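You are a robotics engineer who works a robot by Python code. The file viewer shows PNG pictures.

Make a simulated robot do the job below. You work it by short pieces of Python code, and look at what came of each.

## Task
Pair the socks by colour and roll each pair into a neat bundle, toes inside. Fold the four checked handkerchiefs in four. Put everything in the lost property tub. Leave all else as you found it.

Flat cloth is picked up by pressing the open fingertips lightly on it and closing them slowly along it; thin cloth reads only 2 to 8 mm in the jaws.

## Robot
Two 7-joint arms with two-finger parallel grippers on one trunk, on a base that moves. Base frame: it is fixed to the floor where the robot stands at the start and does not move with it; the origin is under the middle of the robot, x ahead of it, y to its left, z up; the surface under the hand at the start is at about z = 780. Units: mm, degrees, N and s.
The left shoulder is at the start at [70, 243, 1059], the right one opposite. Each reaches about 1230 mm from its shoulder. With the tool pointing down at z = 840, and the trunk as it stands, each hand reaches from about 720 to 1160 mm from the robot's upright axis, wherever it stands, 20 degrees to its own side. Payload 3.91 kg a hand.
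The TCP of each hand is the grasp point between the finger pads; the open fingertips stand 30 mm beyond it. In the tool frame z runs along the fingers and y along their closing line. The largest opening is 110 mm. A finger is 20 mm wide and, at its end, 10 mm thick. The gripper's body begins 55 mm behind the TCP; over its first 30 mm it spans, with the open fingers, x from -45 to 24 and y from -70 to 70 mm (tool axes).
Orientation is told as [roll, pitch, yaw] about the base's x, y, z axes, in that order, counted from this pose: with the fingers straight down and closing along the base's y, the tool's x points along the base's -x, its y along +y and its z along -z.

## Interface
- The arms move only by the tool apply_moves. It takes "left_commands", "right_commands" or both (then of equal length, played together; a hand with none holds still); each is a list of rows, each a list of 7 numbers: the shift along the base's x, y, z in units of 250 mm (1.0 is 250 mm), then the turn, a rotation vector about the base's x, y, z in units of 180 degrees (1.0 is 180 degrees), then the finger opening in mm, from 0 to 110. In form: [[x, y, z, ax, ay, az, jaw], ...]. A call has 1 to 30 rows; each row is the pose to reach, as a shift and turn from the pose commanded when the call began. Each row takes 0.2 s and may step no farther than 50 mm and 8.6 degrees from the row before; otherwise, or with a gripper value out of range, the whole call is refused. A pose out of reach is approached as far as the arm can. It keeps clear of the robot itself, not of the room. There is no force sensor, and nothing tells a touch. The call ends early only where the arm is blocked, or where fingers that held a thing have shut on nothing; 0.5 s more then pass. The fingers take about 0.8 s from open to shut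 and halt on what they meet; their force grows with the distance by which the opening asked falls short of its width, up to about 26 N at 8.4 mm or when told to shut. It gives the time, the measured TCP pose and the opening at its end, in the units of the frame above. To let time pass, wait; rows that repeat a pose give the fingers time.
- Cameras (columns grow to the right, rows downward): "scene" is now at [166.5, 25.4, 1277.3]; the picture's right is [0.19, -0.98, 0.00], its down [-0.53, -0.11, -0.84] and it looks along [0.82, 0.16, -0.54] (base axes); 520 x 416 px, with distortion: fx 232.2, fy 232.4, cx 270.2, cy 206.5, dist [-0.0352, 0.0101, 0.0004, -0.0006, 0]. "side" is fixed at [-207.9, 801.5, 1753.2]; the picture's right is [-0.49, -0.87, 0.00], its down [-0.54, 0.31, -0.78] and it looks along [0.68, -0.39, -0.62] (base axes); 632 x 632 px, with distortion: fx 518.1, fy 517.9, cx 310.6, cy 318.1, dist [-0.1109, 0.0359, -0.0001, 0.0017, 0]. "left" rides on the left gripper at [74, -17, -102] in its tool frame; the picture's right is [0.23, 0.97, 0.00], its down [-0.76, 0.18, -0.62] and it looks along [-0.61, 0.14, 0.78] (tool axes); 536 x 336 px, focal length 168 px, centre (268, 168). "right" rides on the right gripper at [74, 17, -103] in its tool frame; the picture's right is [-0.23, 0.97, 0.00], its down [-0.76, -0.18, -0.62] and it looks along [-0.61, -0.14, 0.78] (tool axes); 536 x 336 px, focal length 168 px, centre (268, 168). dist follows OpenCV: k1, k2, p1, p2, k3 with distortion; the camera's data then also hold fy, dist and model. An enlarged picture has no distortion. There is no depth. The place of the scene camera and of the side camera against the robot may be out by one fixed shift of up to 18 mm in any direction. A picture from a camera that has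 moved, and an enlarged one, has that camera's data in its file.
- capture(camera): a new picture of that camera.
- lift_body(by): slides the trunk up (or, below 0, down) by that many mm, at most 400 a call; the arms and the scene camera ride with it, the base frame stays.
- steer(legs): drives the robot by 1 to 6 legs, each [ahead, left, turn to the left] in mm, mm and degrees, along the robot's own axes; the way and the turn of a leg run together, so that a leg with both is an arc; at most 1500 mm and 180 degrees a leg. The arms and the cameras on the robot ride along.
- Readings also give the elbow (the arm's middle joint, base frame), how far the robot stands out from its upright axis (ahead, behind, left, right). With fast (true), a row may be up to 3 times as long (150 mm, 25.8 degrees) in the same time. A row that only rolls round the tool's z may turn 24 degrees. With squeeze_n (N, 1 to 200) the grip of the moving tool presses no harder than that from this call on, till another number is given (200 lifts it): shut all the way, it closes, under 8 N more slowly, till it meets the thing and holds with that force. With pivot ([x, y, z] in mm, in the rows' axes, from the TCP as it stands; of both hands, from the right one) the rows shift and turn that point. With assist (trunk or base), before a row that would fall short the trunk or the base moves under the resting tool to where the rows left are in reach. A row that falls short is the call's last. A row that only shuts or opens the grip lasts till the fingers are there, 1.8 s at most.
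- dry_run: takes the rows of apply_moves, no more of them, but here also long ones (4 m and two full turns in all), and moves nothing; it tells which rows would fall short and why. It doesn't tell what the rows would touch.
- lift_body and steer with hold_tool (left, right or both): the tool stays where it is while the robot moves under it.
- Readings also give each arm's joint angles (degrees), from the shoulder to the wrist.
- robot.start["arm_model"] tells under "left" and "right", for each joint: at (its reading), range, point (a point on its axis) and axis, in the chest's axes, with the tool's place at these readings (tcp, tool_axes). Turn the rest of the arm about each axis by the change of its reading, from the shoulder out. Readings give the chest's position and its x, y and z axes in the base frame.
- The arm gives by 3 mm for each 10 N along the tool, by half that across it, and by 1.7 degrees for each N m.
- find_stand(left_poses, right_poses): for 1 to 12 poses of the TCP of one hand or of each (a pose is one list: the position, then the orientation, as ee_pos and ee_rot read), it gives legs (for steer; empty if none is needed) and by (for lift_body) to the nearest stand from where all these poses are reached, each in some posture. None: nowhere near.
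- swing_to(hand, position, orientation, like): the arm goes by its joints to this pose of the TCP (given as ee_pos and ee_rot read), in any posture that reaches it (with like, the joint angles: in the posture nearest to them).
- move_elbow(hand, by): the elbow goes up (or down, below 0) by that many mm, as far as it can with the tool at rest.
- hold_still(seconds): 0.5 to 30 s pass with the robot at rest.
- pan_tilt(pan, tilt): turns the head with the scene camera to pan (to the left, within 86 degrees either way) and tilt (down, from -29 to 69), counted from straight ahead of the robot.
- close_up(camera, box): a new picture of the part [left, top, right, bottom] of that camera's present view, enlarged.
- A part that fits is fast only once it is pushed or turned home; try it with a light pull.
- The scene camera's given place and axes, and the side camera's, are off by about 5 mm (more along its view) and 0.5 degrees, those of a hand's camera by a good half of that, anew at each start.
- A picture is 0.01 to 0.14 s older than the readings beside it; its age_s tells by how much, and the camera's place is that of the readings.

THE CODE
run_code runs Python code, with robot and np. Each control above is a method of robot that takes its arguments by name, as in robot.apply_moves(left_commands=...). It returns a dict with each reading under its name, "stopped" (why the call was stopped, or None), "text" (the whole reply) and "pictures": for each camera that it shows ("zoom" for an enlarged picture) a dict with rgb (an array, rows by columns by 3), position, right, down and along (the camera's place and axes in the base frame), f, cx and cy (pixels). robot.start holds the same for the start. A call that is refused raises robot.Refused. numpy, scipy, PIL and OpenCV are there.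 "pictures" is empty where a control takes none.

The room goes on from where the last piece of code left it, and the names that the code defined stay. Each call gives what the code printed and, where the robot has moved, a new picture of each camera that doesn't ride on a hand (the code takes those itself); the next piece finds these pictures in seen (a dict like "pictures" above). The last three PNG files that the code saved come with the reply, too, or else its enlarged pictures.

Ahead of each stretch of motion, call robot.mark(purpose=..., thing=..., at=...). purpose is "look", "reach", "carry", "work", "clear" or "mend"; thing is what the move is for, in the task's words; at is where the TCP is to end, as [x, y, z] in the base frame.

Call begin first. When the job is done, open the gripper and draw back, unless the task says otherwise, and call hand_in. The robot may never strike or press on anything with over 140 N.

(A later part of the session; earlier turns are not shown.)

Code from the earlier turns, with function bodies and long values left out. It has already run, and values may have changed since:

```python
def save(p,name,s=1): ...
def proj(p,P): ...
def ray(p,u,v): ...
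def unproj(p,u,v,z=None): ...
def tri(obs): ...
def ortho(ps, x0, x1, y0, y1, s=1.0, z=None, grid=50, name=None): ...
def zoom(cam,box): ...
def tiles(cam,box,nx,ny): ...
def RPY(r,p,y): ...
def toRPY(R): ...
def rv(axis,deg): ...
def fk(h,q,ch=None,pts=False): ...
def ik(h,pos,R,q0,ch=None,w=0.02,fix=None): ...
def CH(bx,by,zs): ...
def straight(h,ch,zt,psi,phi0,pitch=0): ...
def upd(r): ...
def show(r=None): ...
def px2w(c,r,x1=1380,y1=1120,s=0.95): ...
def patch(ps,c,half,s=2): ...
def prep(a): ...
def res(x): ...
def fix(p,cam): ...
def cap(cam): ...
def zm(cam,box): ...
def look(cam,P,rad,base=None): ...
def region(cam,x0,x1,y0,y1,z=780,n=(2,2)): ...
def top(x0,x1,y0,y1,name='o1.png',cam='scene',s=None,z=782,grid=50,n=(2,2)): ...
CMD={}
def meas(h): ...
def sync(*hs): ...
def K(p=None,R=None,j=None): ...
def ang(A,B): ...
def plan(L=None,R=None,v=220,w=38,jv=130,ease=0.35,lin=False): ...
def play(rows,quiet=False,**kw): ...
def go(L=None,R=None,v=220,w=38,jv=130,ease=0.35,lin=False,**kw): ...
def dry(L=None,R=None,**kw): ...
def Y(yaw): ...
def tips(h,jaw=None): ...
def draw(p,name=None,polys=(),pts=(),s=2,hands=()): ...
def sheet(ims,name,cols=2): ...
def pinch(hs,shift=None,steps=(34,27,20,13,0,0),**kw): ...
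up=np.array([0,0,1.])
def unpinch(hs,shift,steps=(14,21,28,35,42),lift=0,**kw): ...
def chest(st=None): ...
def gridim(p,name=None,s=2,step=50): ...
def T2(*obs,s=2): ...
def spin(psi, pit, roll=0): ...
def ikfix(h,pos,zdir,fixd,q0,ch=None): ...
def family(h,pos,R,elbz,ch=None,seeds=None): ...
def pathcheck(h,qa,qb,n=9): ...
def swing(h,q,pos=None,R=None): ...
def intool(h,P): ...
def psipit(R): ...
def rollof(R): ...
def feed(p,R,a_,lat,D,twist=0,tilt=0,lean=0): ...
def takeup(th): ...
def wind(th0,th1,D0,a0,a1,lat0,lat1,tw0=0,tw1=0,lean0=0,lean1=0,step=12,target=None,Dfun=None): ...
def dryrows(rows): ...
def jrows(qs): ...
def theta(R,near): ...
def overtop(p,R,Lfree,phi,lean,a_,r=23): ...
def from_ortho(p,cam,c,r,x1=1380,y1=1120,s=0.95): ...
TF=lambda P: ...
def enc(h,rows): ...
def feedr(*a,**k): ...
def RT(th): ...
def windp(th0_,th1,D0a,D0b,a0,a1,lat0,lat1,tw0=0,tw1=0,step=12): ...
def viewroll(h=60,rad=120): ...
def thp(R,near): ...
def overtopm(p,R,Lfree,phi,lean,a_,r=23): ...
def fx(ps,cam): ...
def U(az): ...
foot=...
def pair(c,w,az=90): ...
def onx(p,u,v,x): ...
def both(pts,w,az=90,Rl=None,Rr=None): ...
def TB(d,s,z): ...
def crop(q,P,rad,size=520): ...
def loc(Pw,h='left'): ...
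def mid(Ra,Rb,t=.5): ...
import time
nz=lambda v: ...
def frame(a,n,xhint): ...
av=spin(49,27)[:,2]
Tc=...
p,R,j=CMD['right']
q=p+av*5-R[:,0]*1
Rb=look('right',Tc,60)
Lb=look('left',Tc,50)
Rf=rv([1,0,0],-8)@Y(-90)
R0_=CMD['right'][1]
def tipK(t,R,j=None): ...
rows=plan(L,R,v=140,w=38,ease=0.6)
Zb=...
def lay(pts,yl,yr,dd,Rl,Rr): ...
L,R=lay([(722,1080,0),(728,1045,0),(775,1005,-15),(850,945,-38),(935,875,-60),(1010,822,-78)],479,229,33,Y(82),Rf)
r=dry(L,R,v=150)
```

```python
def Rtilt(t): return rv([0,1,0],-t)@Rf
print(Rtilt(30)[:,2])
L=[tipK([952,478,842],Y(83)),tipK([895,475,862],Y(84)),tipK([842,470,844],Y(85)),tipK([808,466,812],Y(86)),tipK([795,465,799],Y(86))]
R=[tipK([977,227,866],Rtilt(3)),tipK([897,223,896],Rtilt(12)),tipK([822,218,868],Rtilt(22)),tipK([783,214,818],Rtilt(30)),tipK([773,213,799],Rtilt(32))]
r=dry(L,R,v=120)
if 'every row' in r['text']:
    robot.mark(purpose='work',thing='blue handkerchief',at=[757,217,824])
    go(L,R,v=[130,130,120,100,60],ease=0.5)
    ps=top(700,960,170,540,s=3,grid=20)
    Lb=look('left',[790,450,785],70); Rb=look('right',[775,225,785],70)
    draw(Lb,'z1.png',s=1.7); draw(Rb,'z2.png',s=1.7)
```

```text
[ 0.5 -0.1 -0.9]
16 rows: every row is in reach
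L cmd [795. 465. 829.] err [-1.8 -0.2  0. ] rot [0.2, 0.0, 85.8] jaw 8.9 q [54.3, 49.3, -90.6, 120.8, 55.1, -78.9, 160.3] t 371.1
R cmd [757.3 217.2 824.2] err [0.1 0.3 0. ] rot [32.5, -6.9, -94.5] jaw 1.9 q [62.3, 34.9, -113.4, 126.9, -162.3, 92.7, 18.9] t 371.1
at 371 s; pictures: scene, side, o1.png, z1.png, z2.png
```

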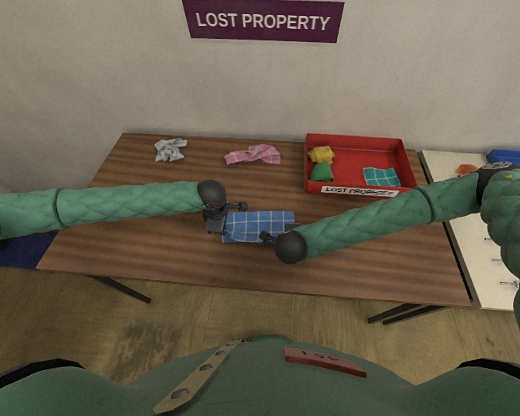

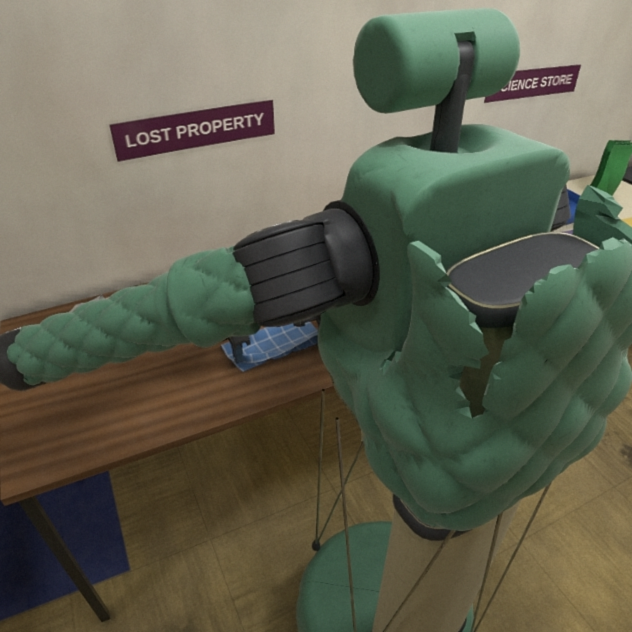

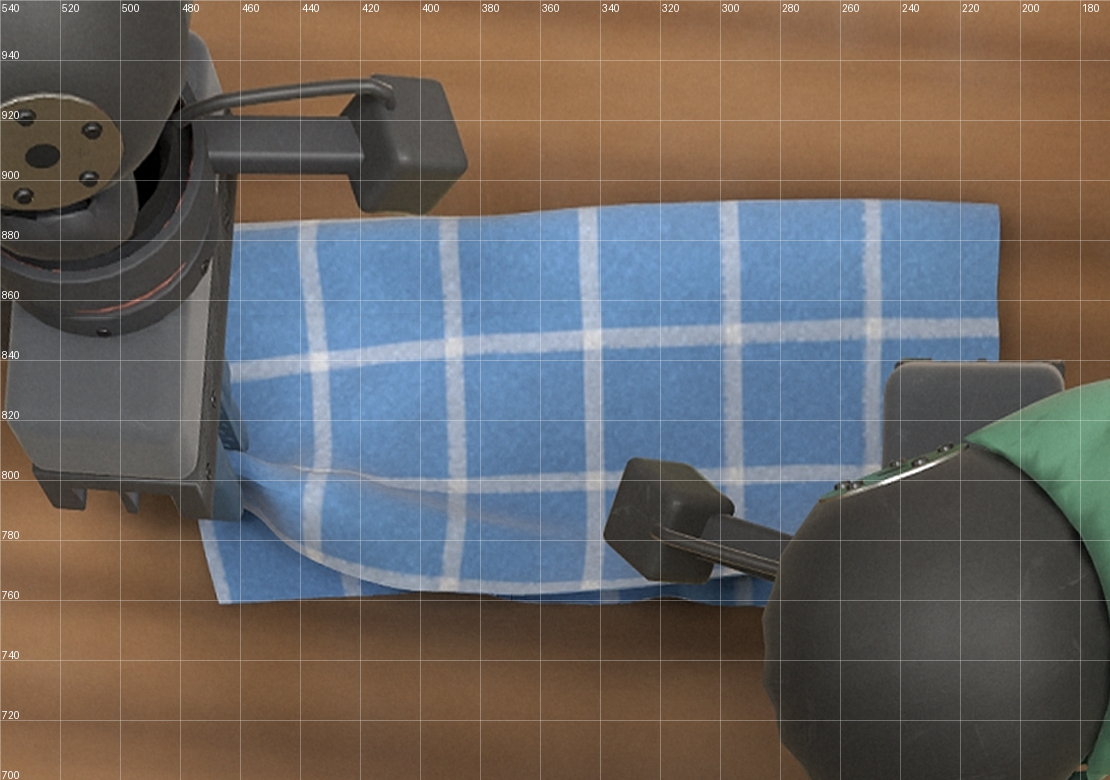

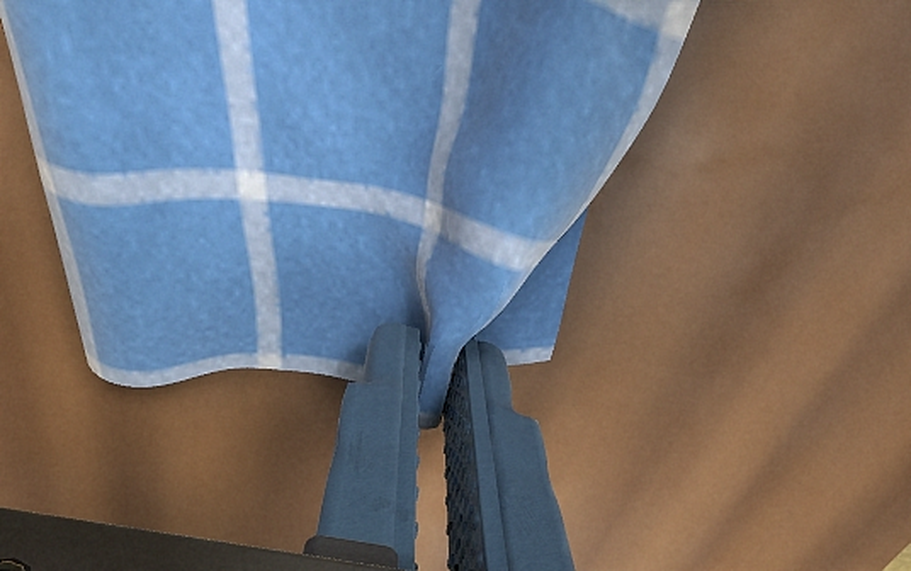

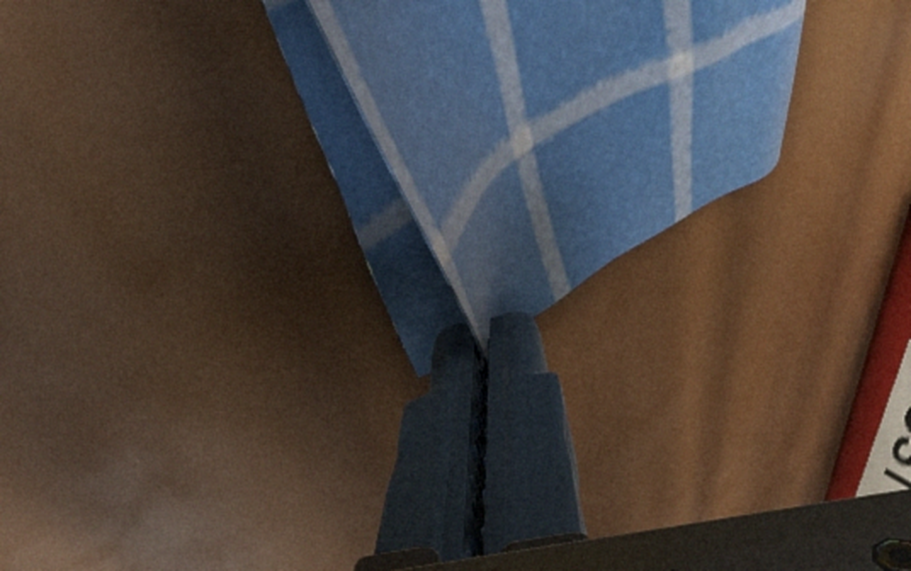

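```python
print(unproj(Rb,418/1.7,376/1.7,781), unproj(Rb,365/1.7,248/1.7,781), unproj(Lb,551/1.7,360/1.7,781))
Sb=look('side',[790,460,800],40); draw(Sb,'z1.png',s=1.5)
L2=look('left',[790,465,800],25); draw(L2,'z2.png',s=1.7)
R2=look('right',[790,440,800],40); draw(R2,'z3.png',s=1.7)
```

```text
[757.6 204.9 781. ] [758.2 242.8 781. ] [760.1 468.1 781. ]
at 371 s; pictures: z1.png, z2.png, z3.png
```

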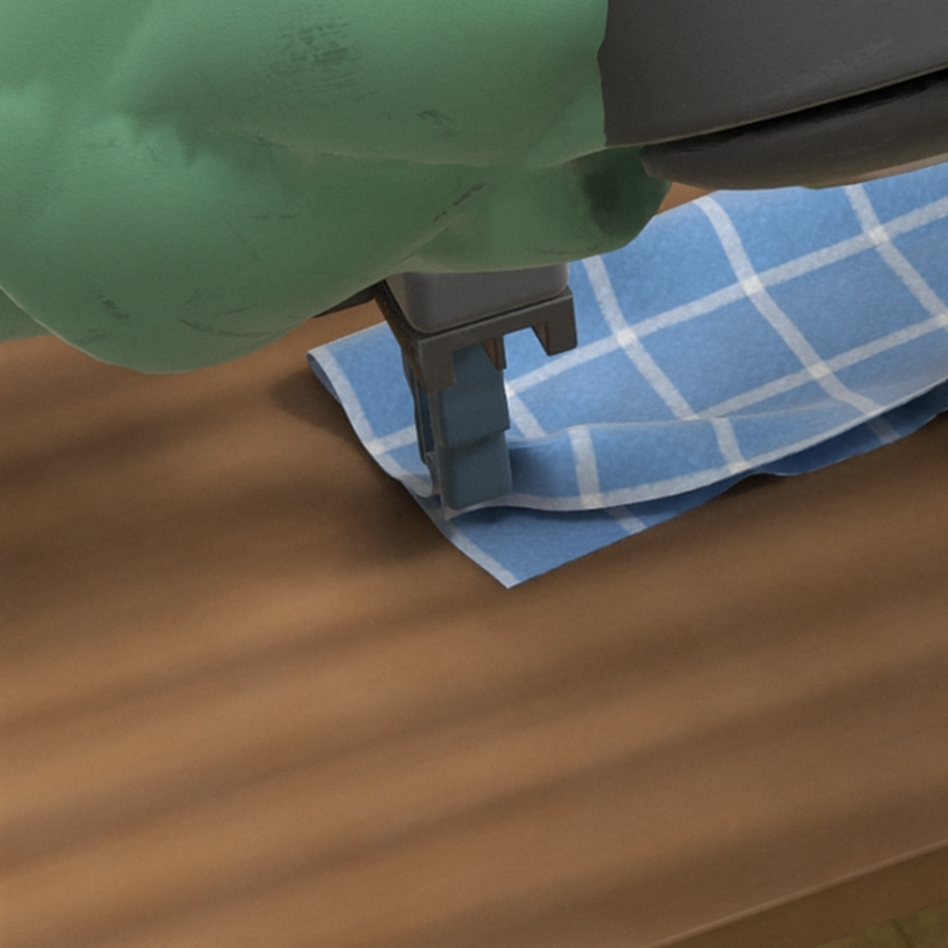

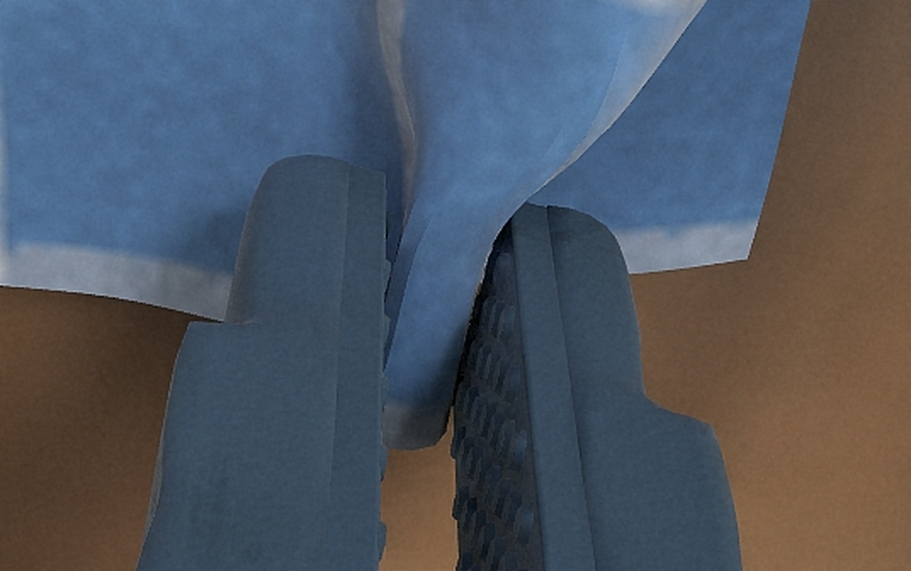

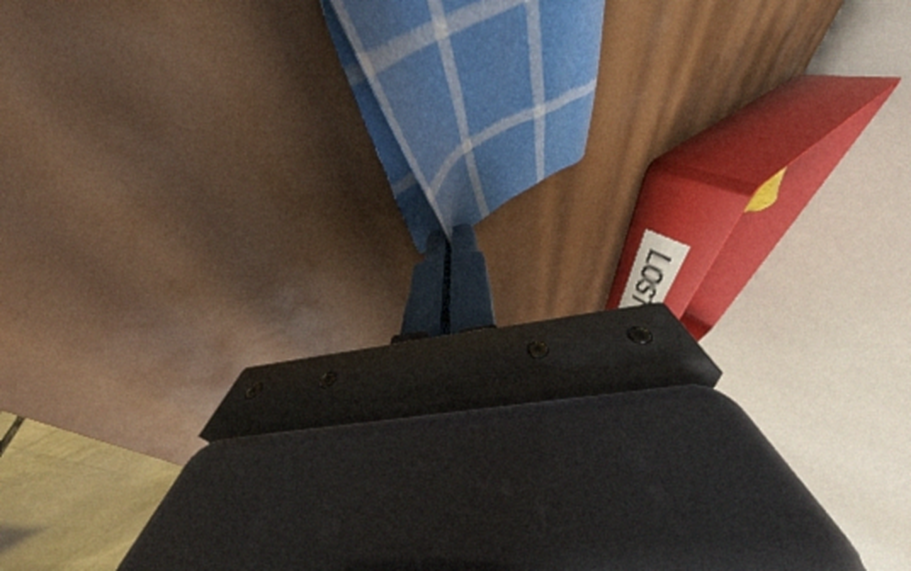

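```python
robot.mark(purpose='work',thing='blue handkerchief',at=[801,464,811.])
go([K([801,464.5,811.0],Y(87))],[tipK([770,213,791],Rtilt(31))],v=40)
p,R,j=CMD['left']; pr,Rr,_=CMD['right']; ar=Rr[:,2]
rows={'left':[],'right':[]}
for i,x in enumerate((15,21,27,33,39,39)):
    rows['left'].append([p-U(-3)*(x-9)/2,R,float(x)])
    rows['right'].append([pr+(Rr[:,1]*np.sign(Rr[0,1]))*min(6,2+2*i),Rr,float(min(15,13+i))])
play(rows)
Lb=look('left',[790,450,785],60); Rb=look('right',[775,225,785],60)
draw(Lb,'z1.png',s=1.7); draw(Rb,'z2.png',s=1.7)
```

```text
L cmd [801.  464.5 811. ] err [-1.5 -0.5  1.2] rot [0.4, 0.1, 86.8] jaw 8.9 q [53.9, 48.5, -91.2, 118.7, 54.8, -77.5, 160.6] t 372.5
R cmd [754.7 217.2 816.5] err [-0.7 -0.2  0.3] rot [31.9, -7.0, -94.4] jaw 1.9 q [61.8, 34.8, -113.6, 126.5, -162.3, 92.3, 18.9] t 372.5
L cmd [786.  465.3 811. ] err [-0.8 -0.5  0.8] rot [0.0, -0.2, 86.8] jaw 38.9 q [53.2, 49.1, -91.4, 120.3, 53.3, -78.0, 161.8] t 374.4
R cmd [759.8 217.2 819.6] err [-0.   0.   0.1] rot [31.3, -7.1, -94.4] jaw 13.7 q [62.2, 34.9, -113.1, 126.2, -161.1, 91.8, 18.2] t 374.4
at 374 s; pictures: scene, side, z1.png, z2.png
```

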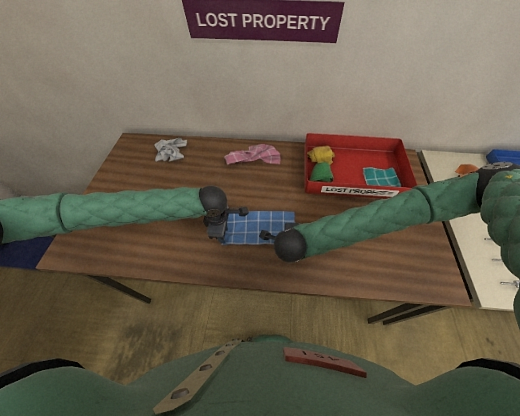

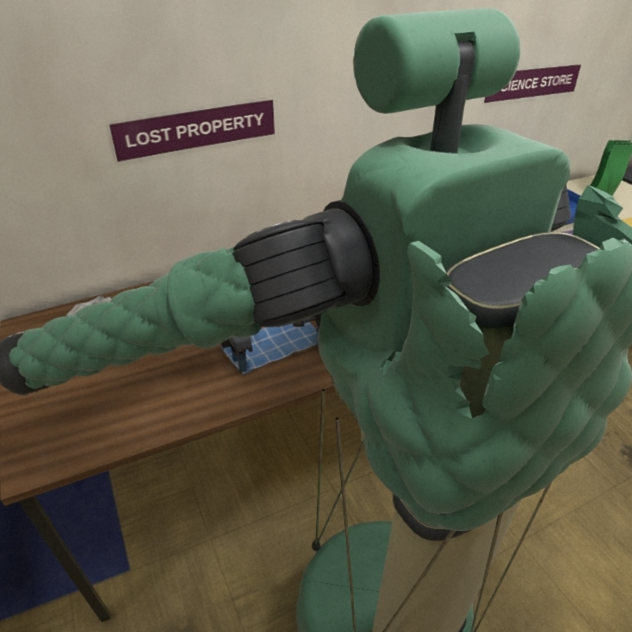

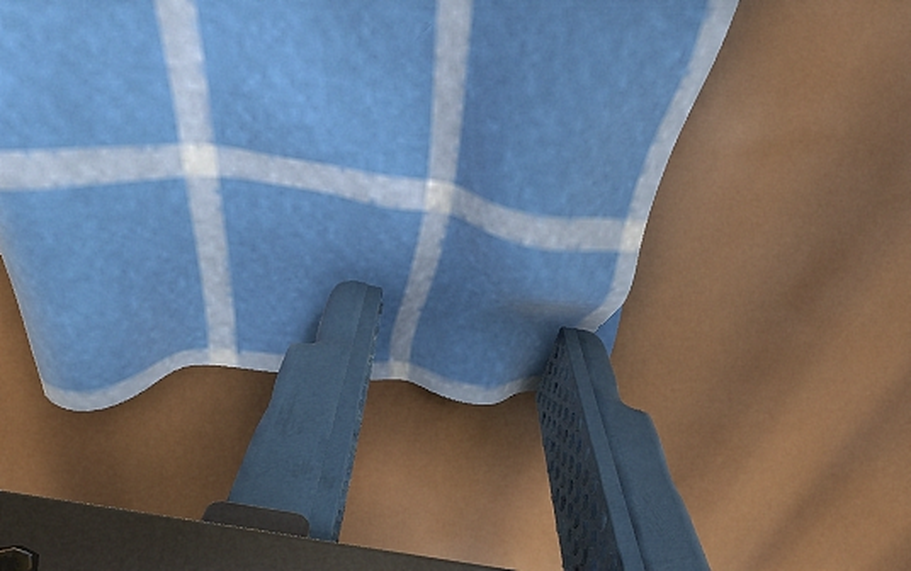

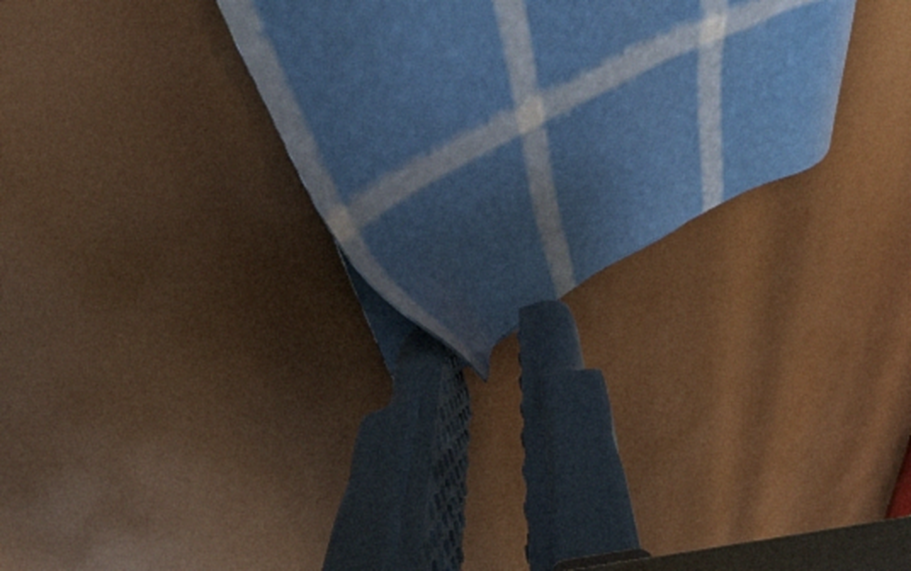

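```python
p,R,j=CMD['left']; pr,Rr,_=CMD['right']
robot.mark(purpose='clear',thing='blue handkerchief',at=[825,340,862])
play({'left':[[p-U(-3)*1.3,R,41.6],[p-U(-3)*2.6,R,44.2],[p-U(-3)*2.6,R,44.2]],'right':[[pr+[-8,0,-1.5],Rr,15.],[pr+[-20,0,-2.5],Rr,15.],[pr+[-30,0,0],Rr,15.]]})
p,R,j=CMD['left']; pr,Rr,_=CMD['right']
L=[K(p+up*25),K([850,560,920],Y(50)),K([960,620,960],Y(10),38)]
R=[K(pr+[-6,3,30]),K([775,275,878],mid(Rr,Y(0),.55),30),K([824,340,864],Y(0),38)]
r=dry(L,R,w=45)
if 'every row' in r['text']:
    go(L,R,w=45)
    ps=top(700,960,170,540,s=3,grid=20)
    a=cap('right'); ortho([a],720,920,180,510,s=3,z=783,grid=20,name='o2.png'); draw(a,'h.png',polys=foot('right'))
```

```text
L cmd [783.4 465.4 811. ] err [-0.  -0.4  0.8] rot [0.0, -0.2, 86.8] jaw 43.7 q [53.0, 49.2, -91.4, 120.4, 53.1, -77.9, 161.9] t 375.3
R cmd [729.8 217.2 819.6] err [-0.7 -0.7  0.8] rot [31.3, -7.1, -94.4] jaw 13.7 q [61.2, 34.6, -114.6, 128.6, -162.8, 94.2, 20.3] t 375.3
19 rows: every row is in reach
L cmd [960. 620. 960.] err [-0.9 -0.3  0.1] rot [-0.1, 0.1, 10.1] jaw 37.7 q [72.4, 58.1, -90.7, 109.0, 75.6, -78.1, 61.9] t 379.7
R cmd [824. 340. 864.] err [-0.1 -0.2  0.2] rot [0.4, 0.2, -0.1] jaw 38.9 q [85.8, 19.9, -121.3, 112.3, -108.3, 61.3, -81.1] t 379.7
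at 380 s; pictures: scene, side, o1.png, o2.png, h.png
```

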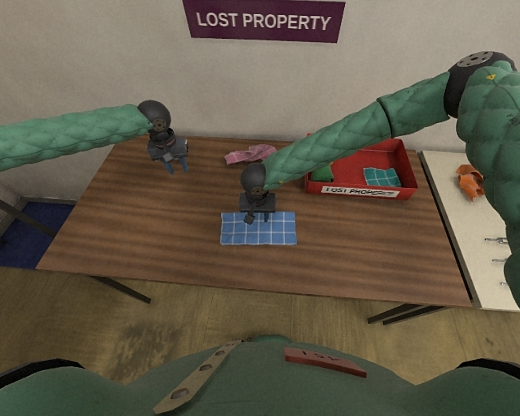

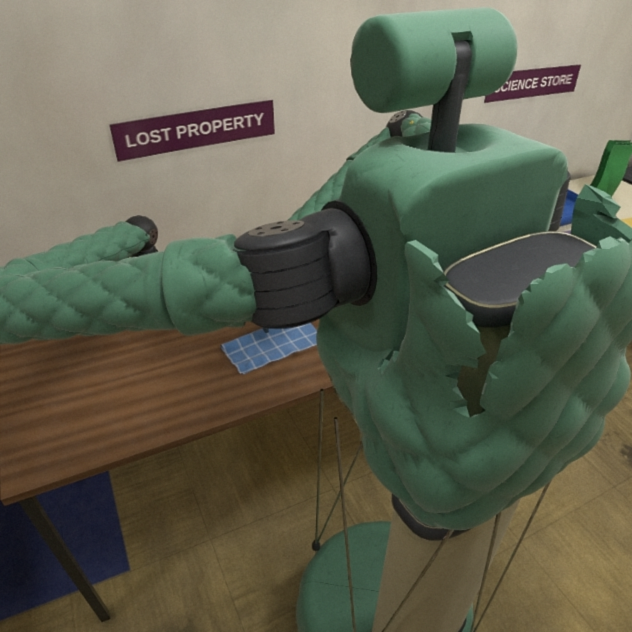

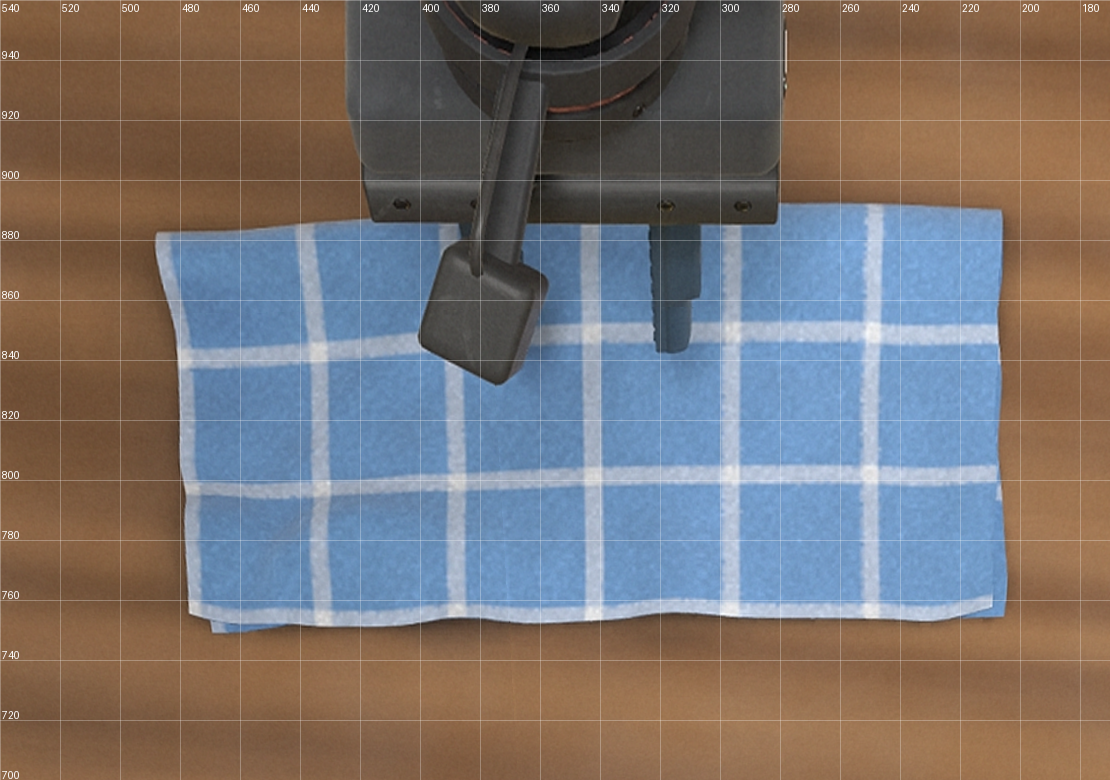

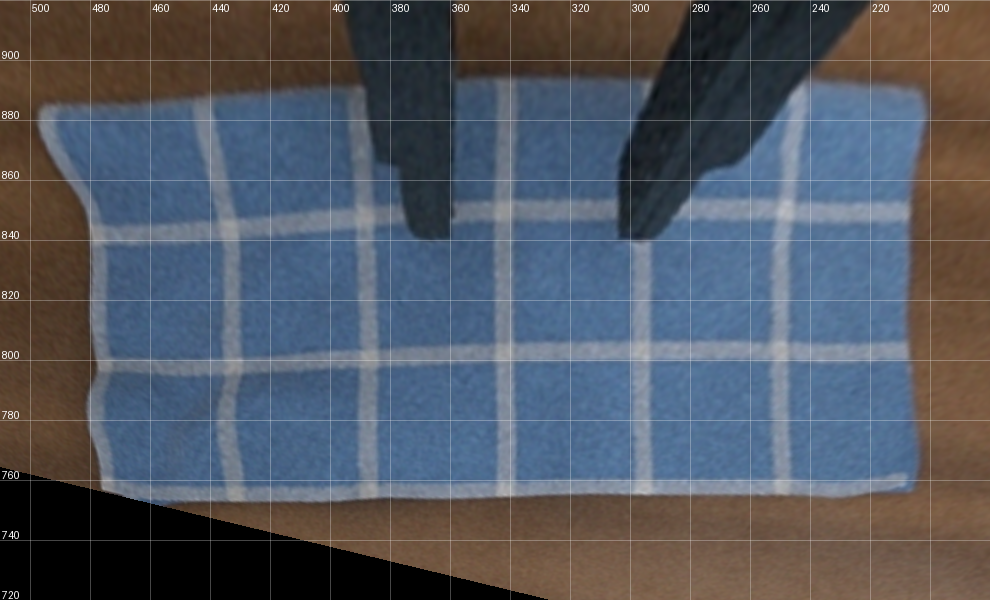

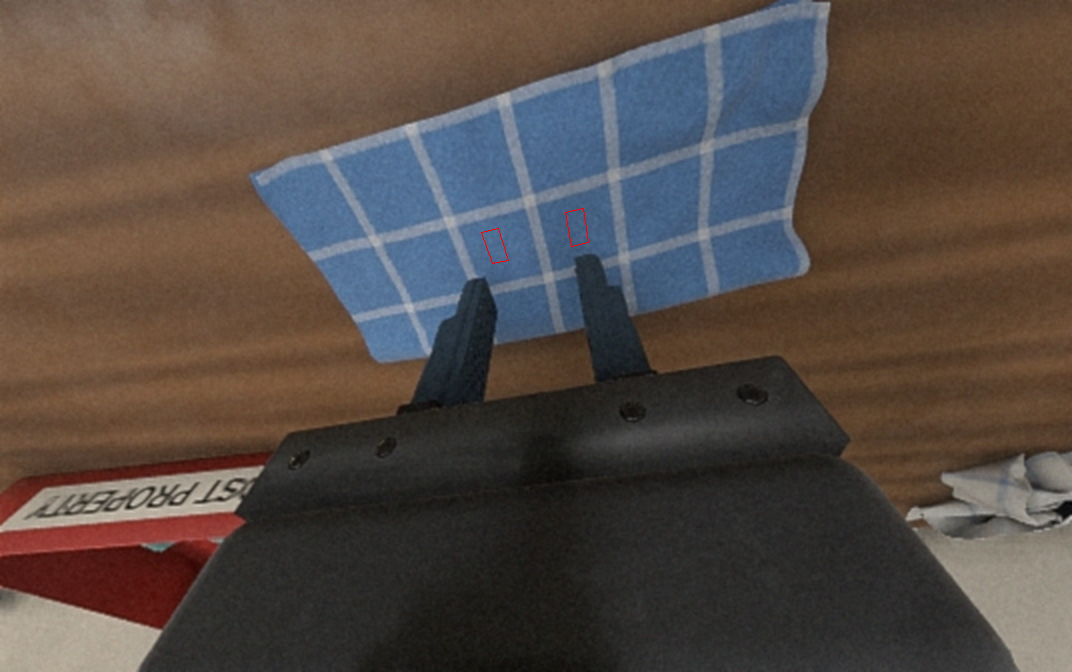

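```python
robot.mark(purpose='reach',thing='blue handkerchief',at=[821,343,810.3])
go(R=[K([821,343,825],Y(0.8),38),K([821,343,810.3])],v=[120,45])
robot.mark(purpose='work',thing='blue handkerchief',at=[821,343,985])
p,R,j=CMD['right']
play({'right':[[p+[0.15*(-1)**i,0,0.02*i],R,float(x)] for i,x in enumerate((34,30,26,22,18,14,0))]+[[p,R,0.]]})
a=cap('right'); b=look('scene',[821,343,790],130)
draw(a,'h.png',s=1.6); draw(b,'z1.png',s=1.6)
```

```text
R cmd [821.  343.  810.3] err [-0.1 -0.3  1.6] rot [0.1, 0.0, 0.9] jaw 37.4 q [82.4, 18.1, -123.4, 108.6, -111.4, 59.2, -81.5] t 381.5
R cmd [821.  343.  810.3] err [ 0.4 -0.2  1.6] rot [0.4, 0.2, 0.9] jaw 1.9 q [82.3, 18.2, -123.3, 108.6, -111.1, 59.0, -81.9] t 384.9
at 385 s; pictures: scene, side, h.png, z1.png
```

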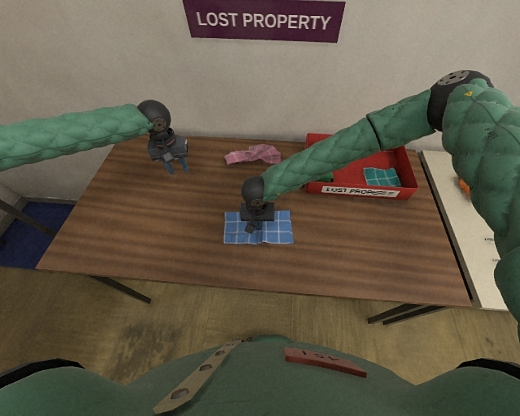

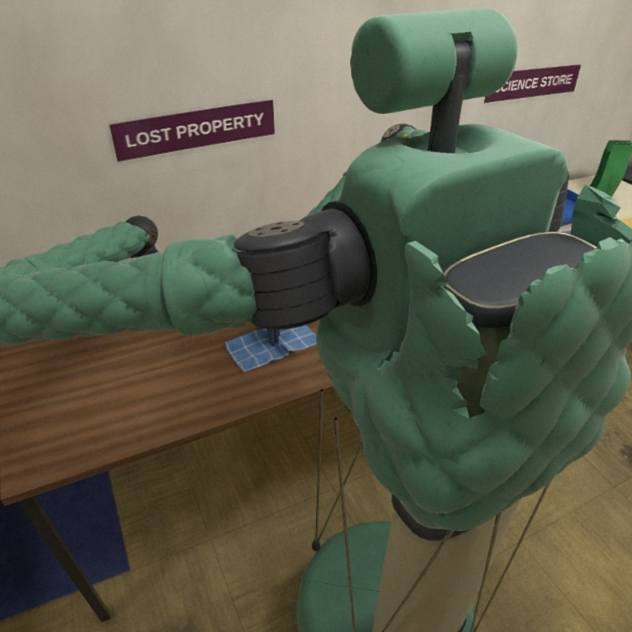

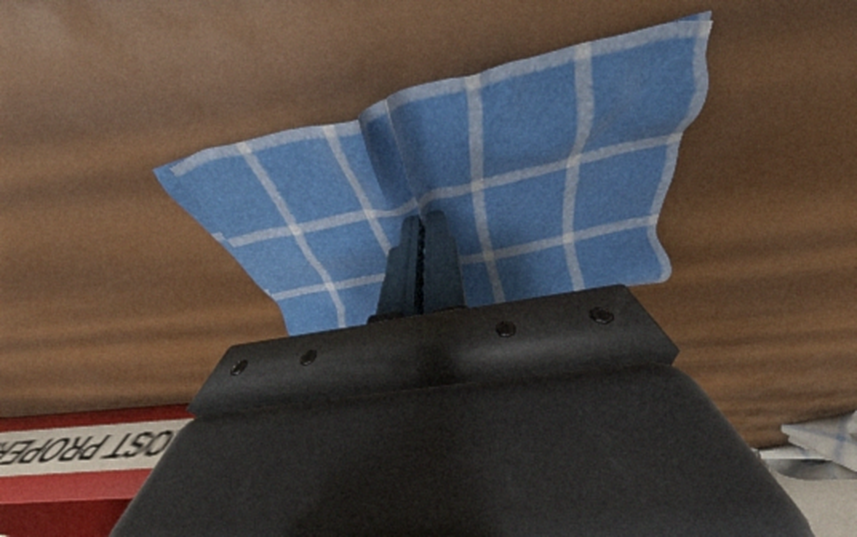

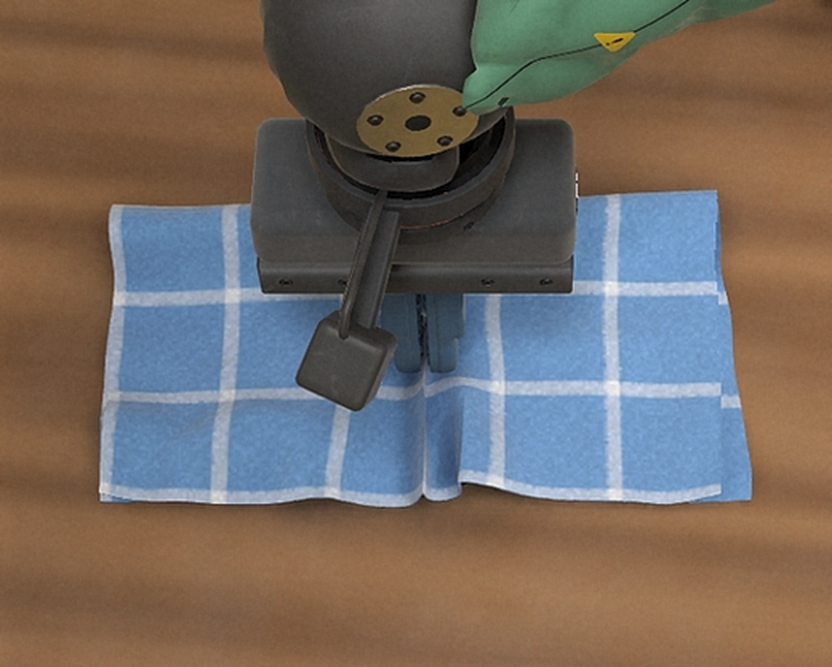

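```python
a=look('right',[805,343,790],35); b=look('scene',[790,343,790],45); c=look('side',[800,343,790],60)
draw(a,'h.png',s=2); draw(b,'z1.png',s=2); draw(c,'z2.png',s=1.4)
print(robot.capture(camera='right')['text'][:1500])
```

```text
taken
at 385 s; pictures: h.png, z1.png, z2.png
```

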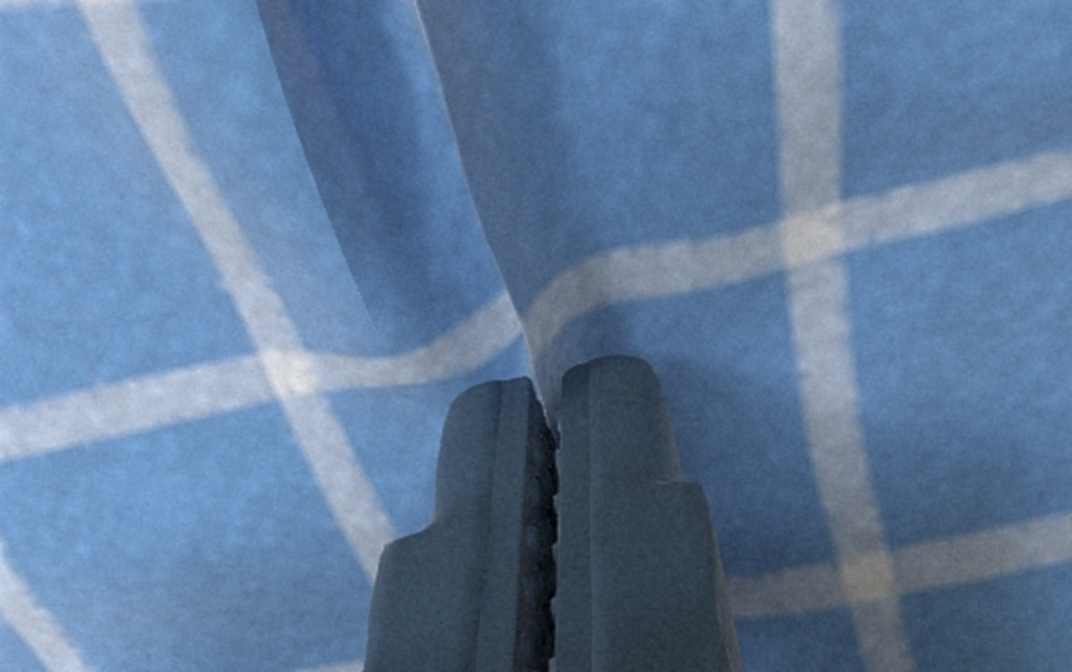

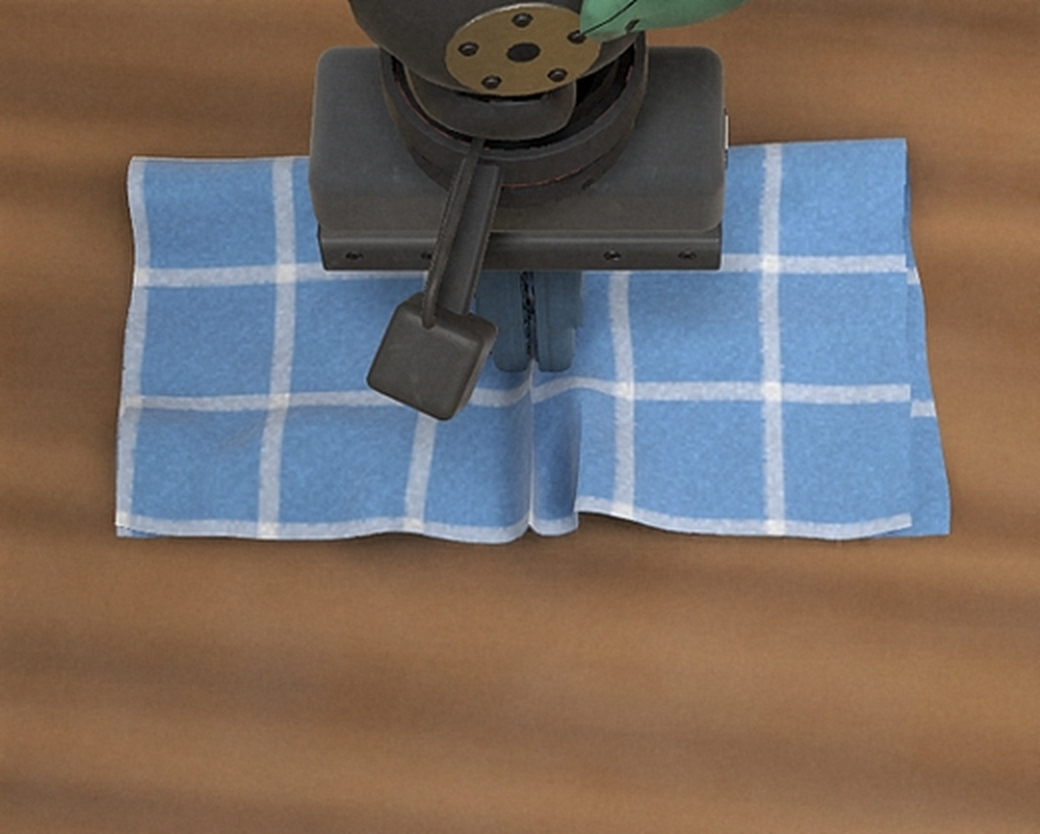

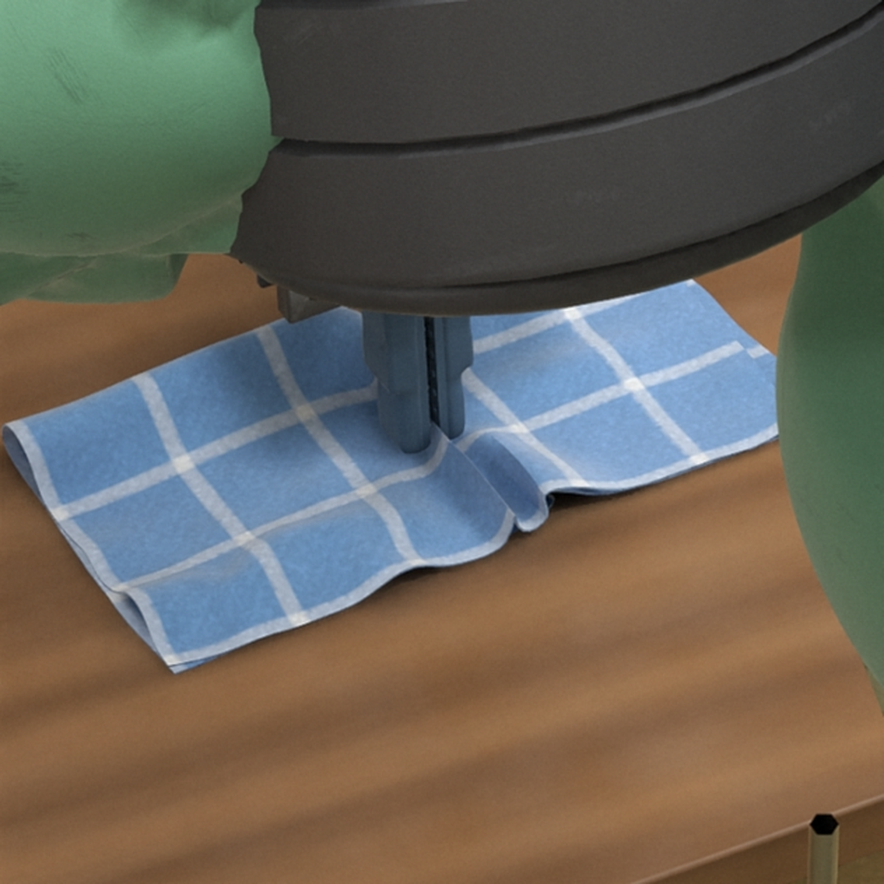

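```python
robot.mark(purpose='mend',thing='blue handkerchief',at=[821,343,835])
p,R,j=CMD['right']
play({'right':[[p+[0.3*(-1)**i,0,0.3],R,float(x)] for i,x in enumerate((13,19,25,31,37,41))]})
go(R=[K(p+up*12,None,43),K(p+up*32,None,58)],v=70)
ps=top(700,960,170,540,s=3,grid=20)
a=cap('right'); ortho([a],720,920,180,510,s=3,z=783,grid=20,name='o2.png'); draw(look('side',[815,343,790],120),'z2.png',s=1.4)
```

```text
R cmd [820.7 343.  810.6] err [0.1 0.3 1.3] rot [0.0, -0.1, 0.5] jaw 41.1 q [82.3, 18.1, -123.3, 108.6, -111.5, 59.4, -81.0] t 387.4
R cmd [821.  343.  842.3] err [-0.1 -0.5  0.2] rot [0.3, 0.0, 0.9] jaw 58.5 q [84.4, 19.1, -122.2, 111.0, -109.9, 60.5, -81.4] t 388.7
at 389 s; pictures: scene, side, o1.png, o2.png, z2.png
```

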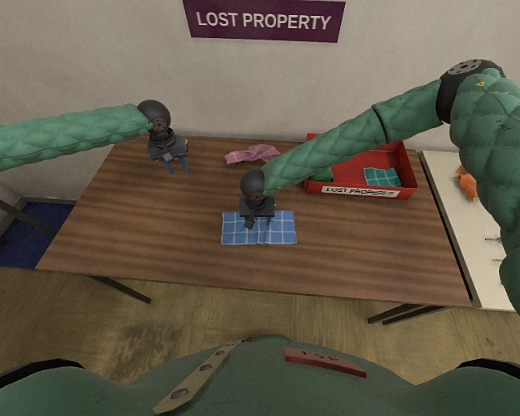

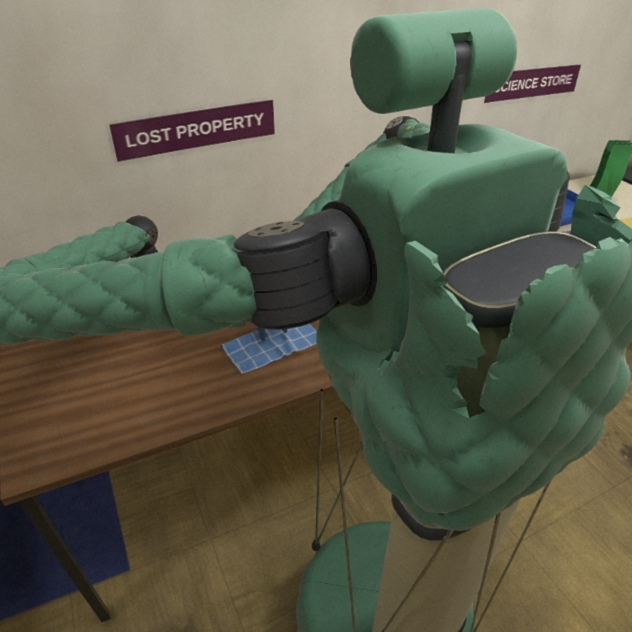

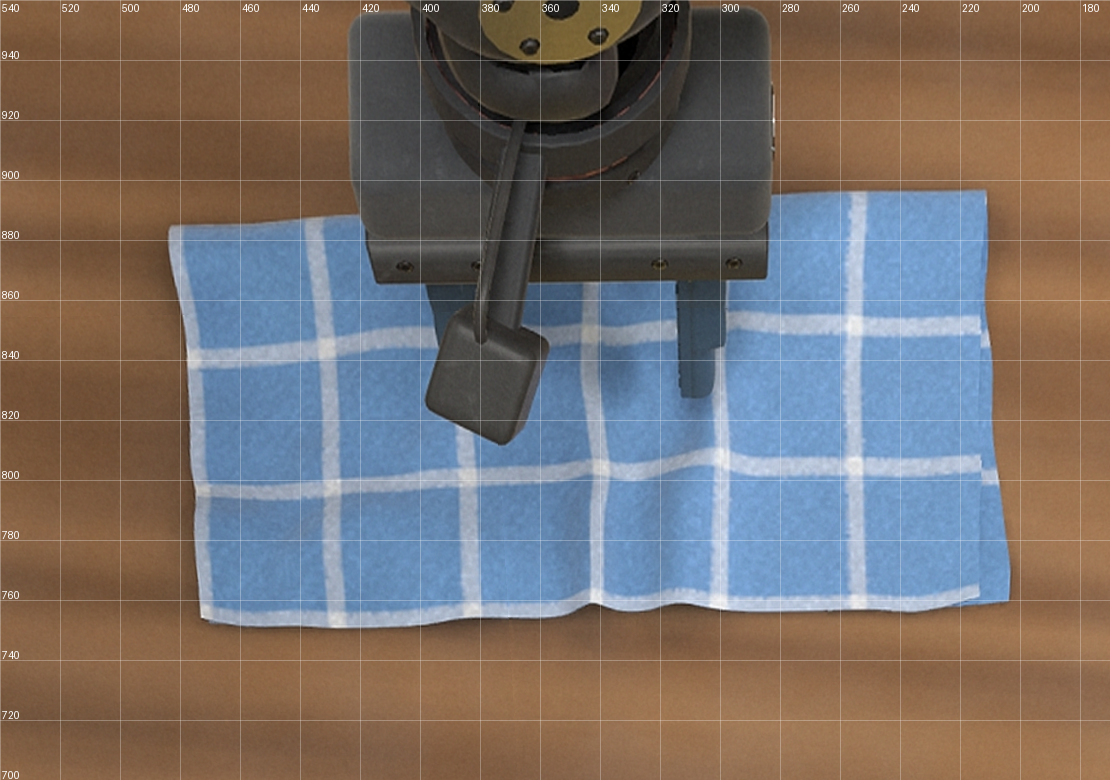

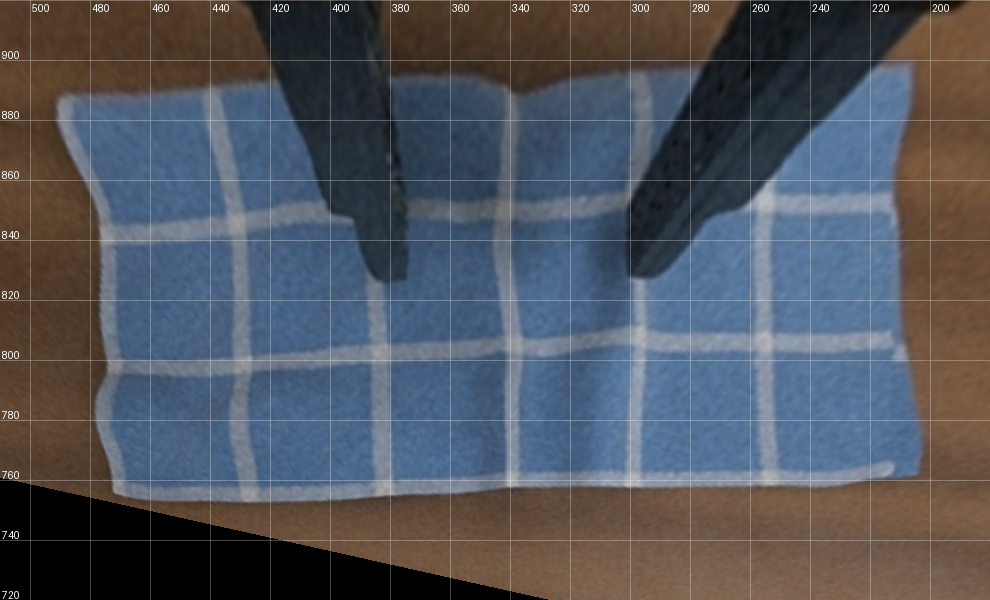

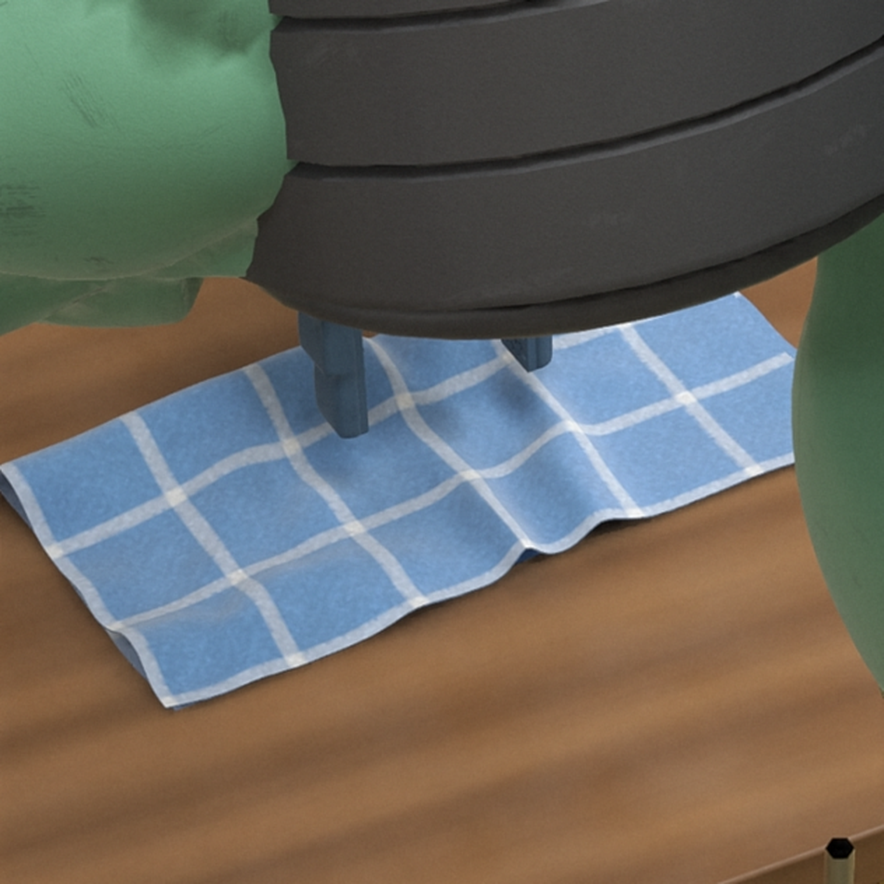

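```python
go(R=[K([823,341.5,825],Y(1.2),64),K([823,341.5,809.4])],v=[90,45])
p,R,j=CMD['right']
play({'right':[[p+[0.4*(-1)**i,0,0.05*i],R,float(x)] for i,x in enumerate((59,54,49,44,39,34,29,24,19,14,0))]+[[p+up*0.6,R,0.]]})
a=cap('right'); b=look('scene',[821,343,790],130)
draw(a,'h.png',s=1.6); draw(b,'z1.png',s=1.6); draw(look('side',[815,343,790],120),'z2.png',s=1.2)
```

```text
R cmd [823.  341.5 809.4] err [0.1 0.1 2.5] rot [0.2, 0.2, 1.2] jaw 63.6 q [82.7, 18.1, -123.6, 108.5, -110.9, 58.8, -82.2] t 390.4
R cmd [823.  341.5 810. ] err [ 0.3 -0.3  1.9] rot [0.2, 0.2, 0.9] jaw 8.1 q [82.6, 18.2, -123.5, 108.4, -110.8, 58.9, -82.1] t 394.4
at 394 s; pictures: scene, side, h.png, z1.png, z2.png
```

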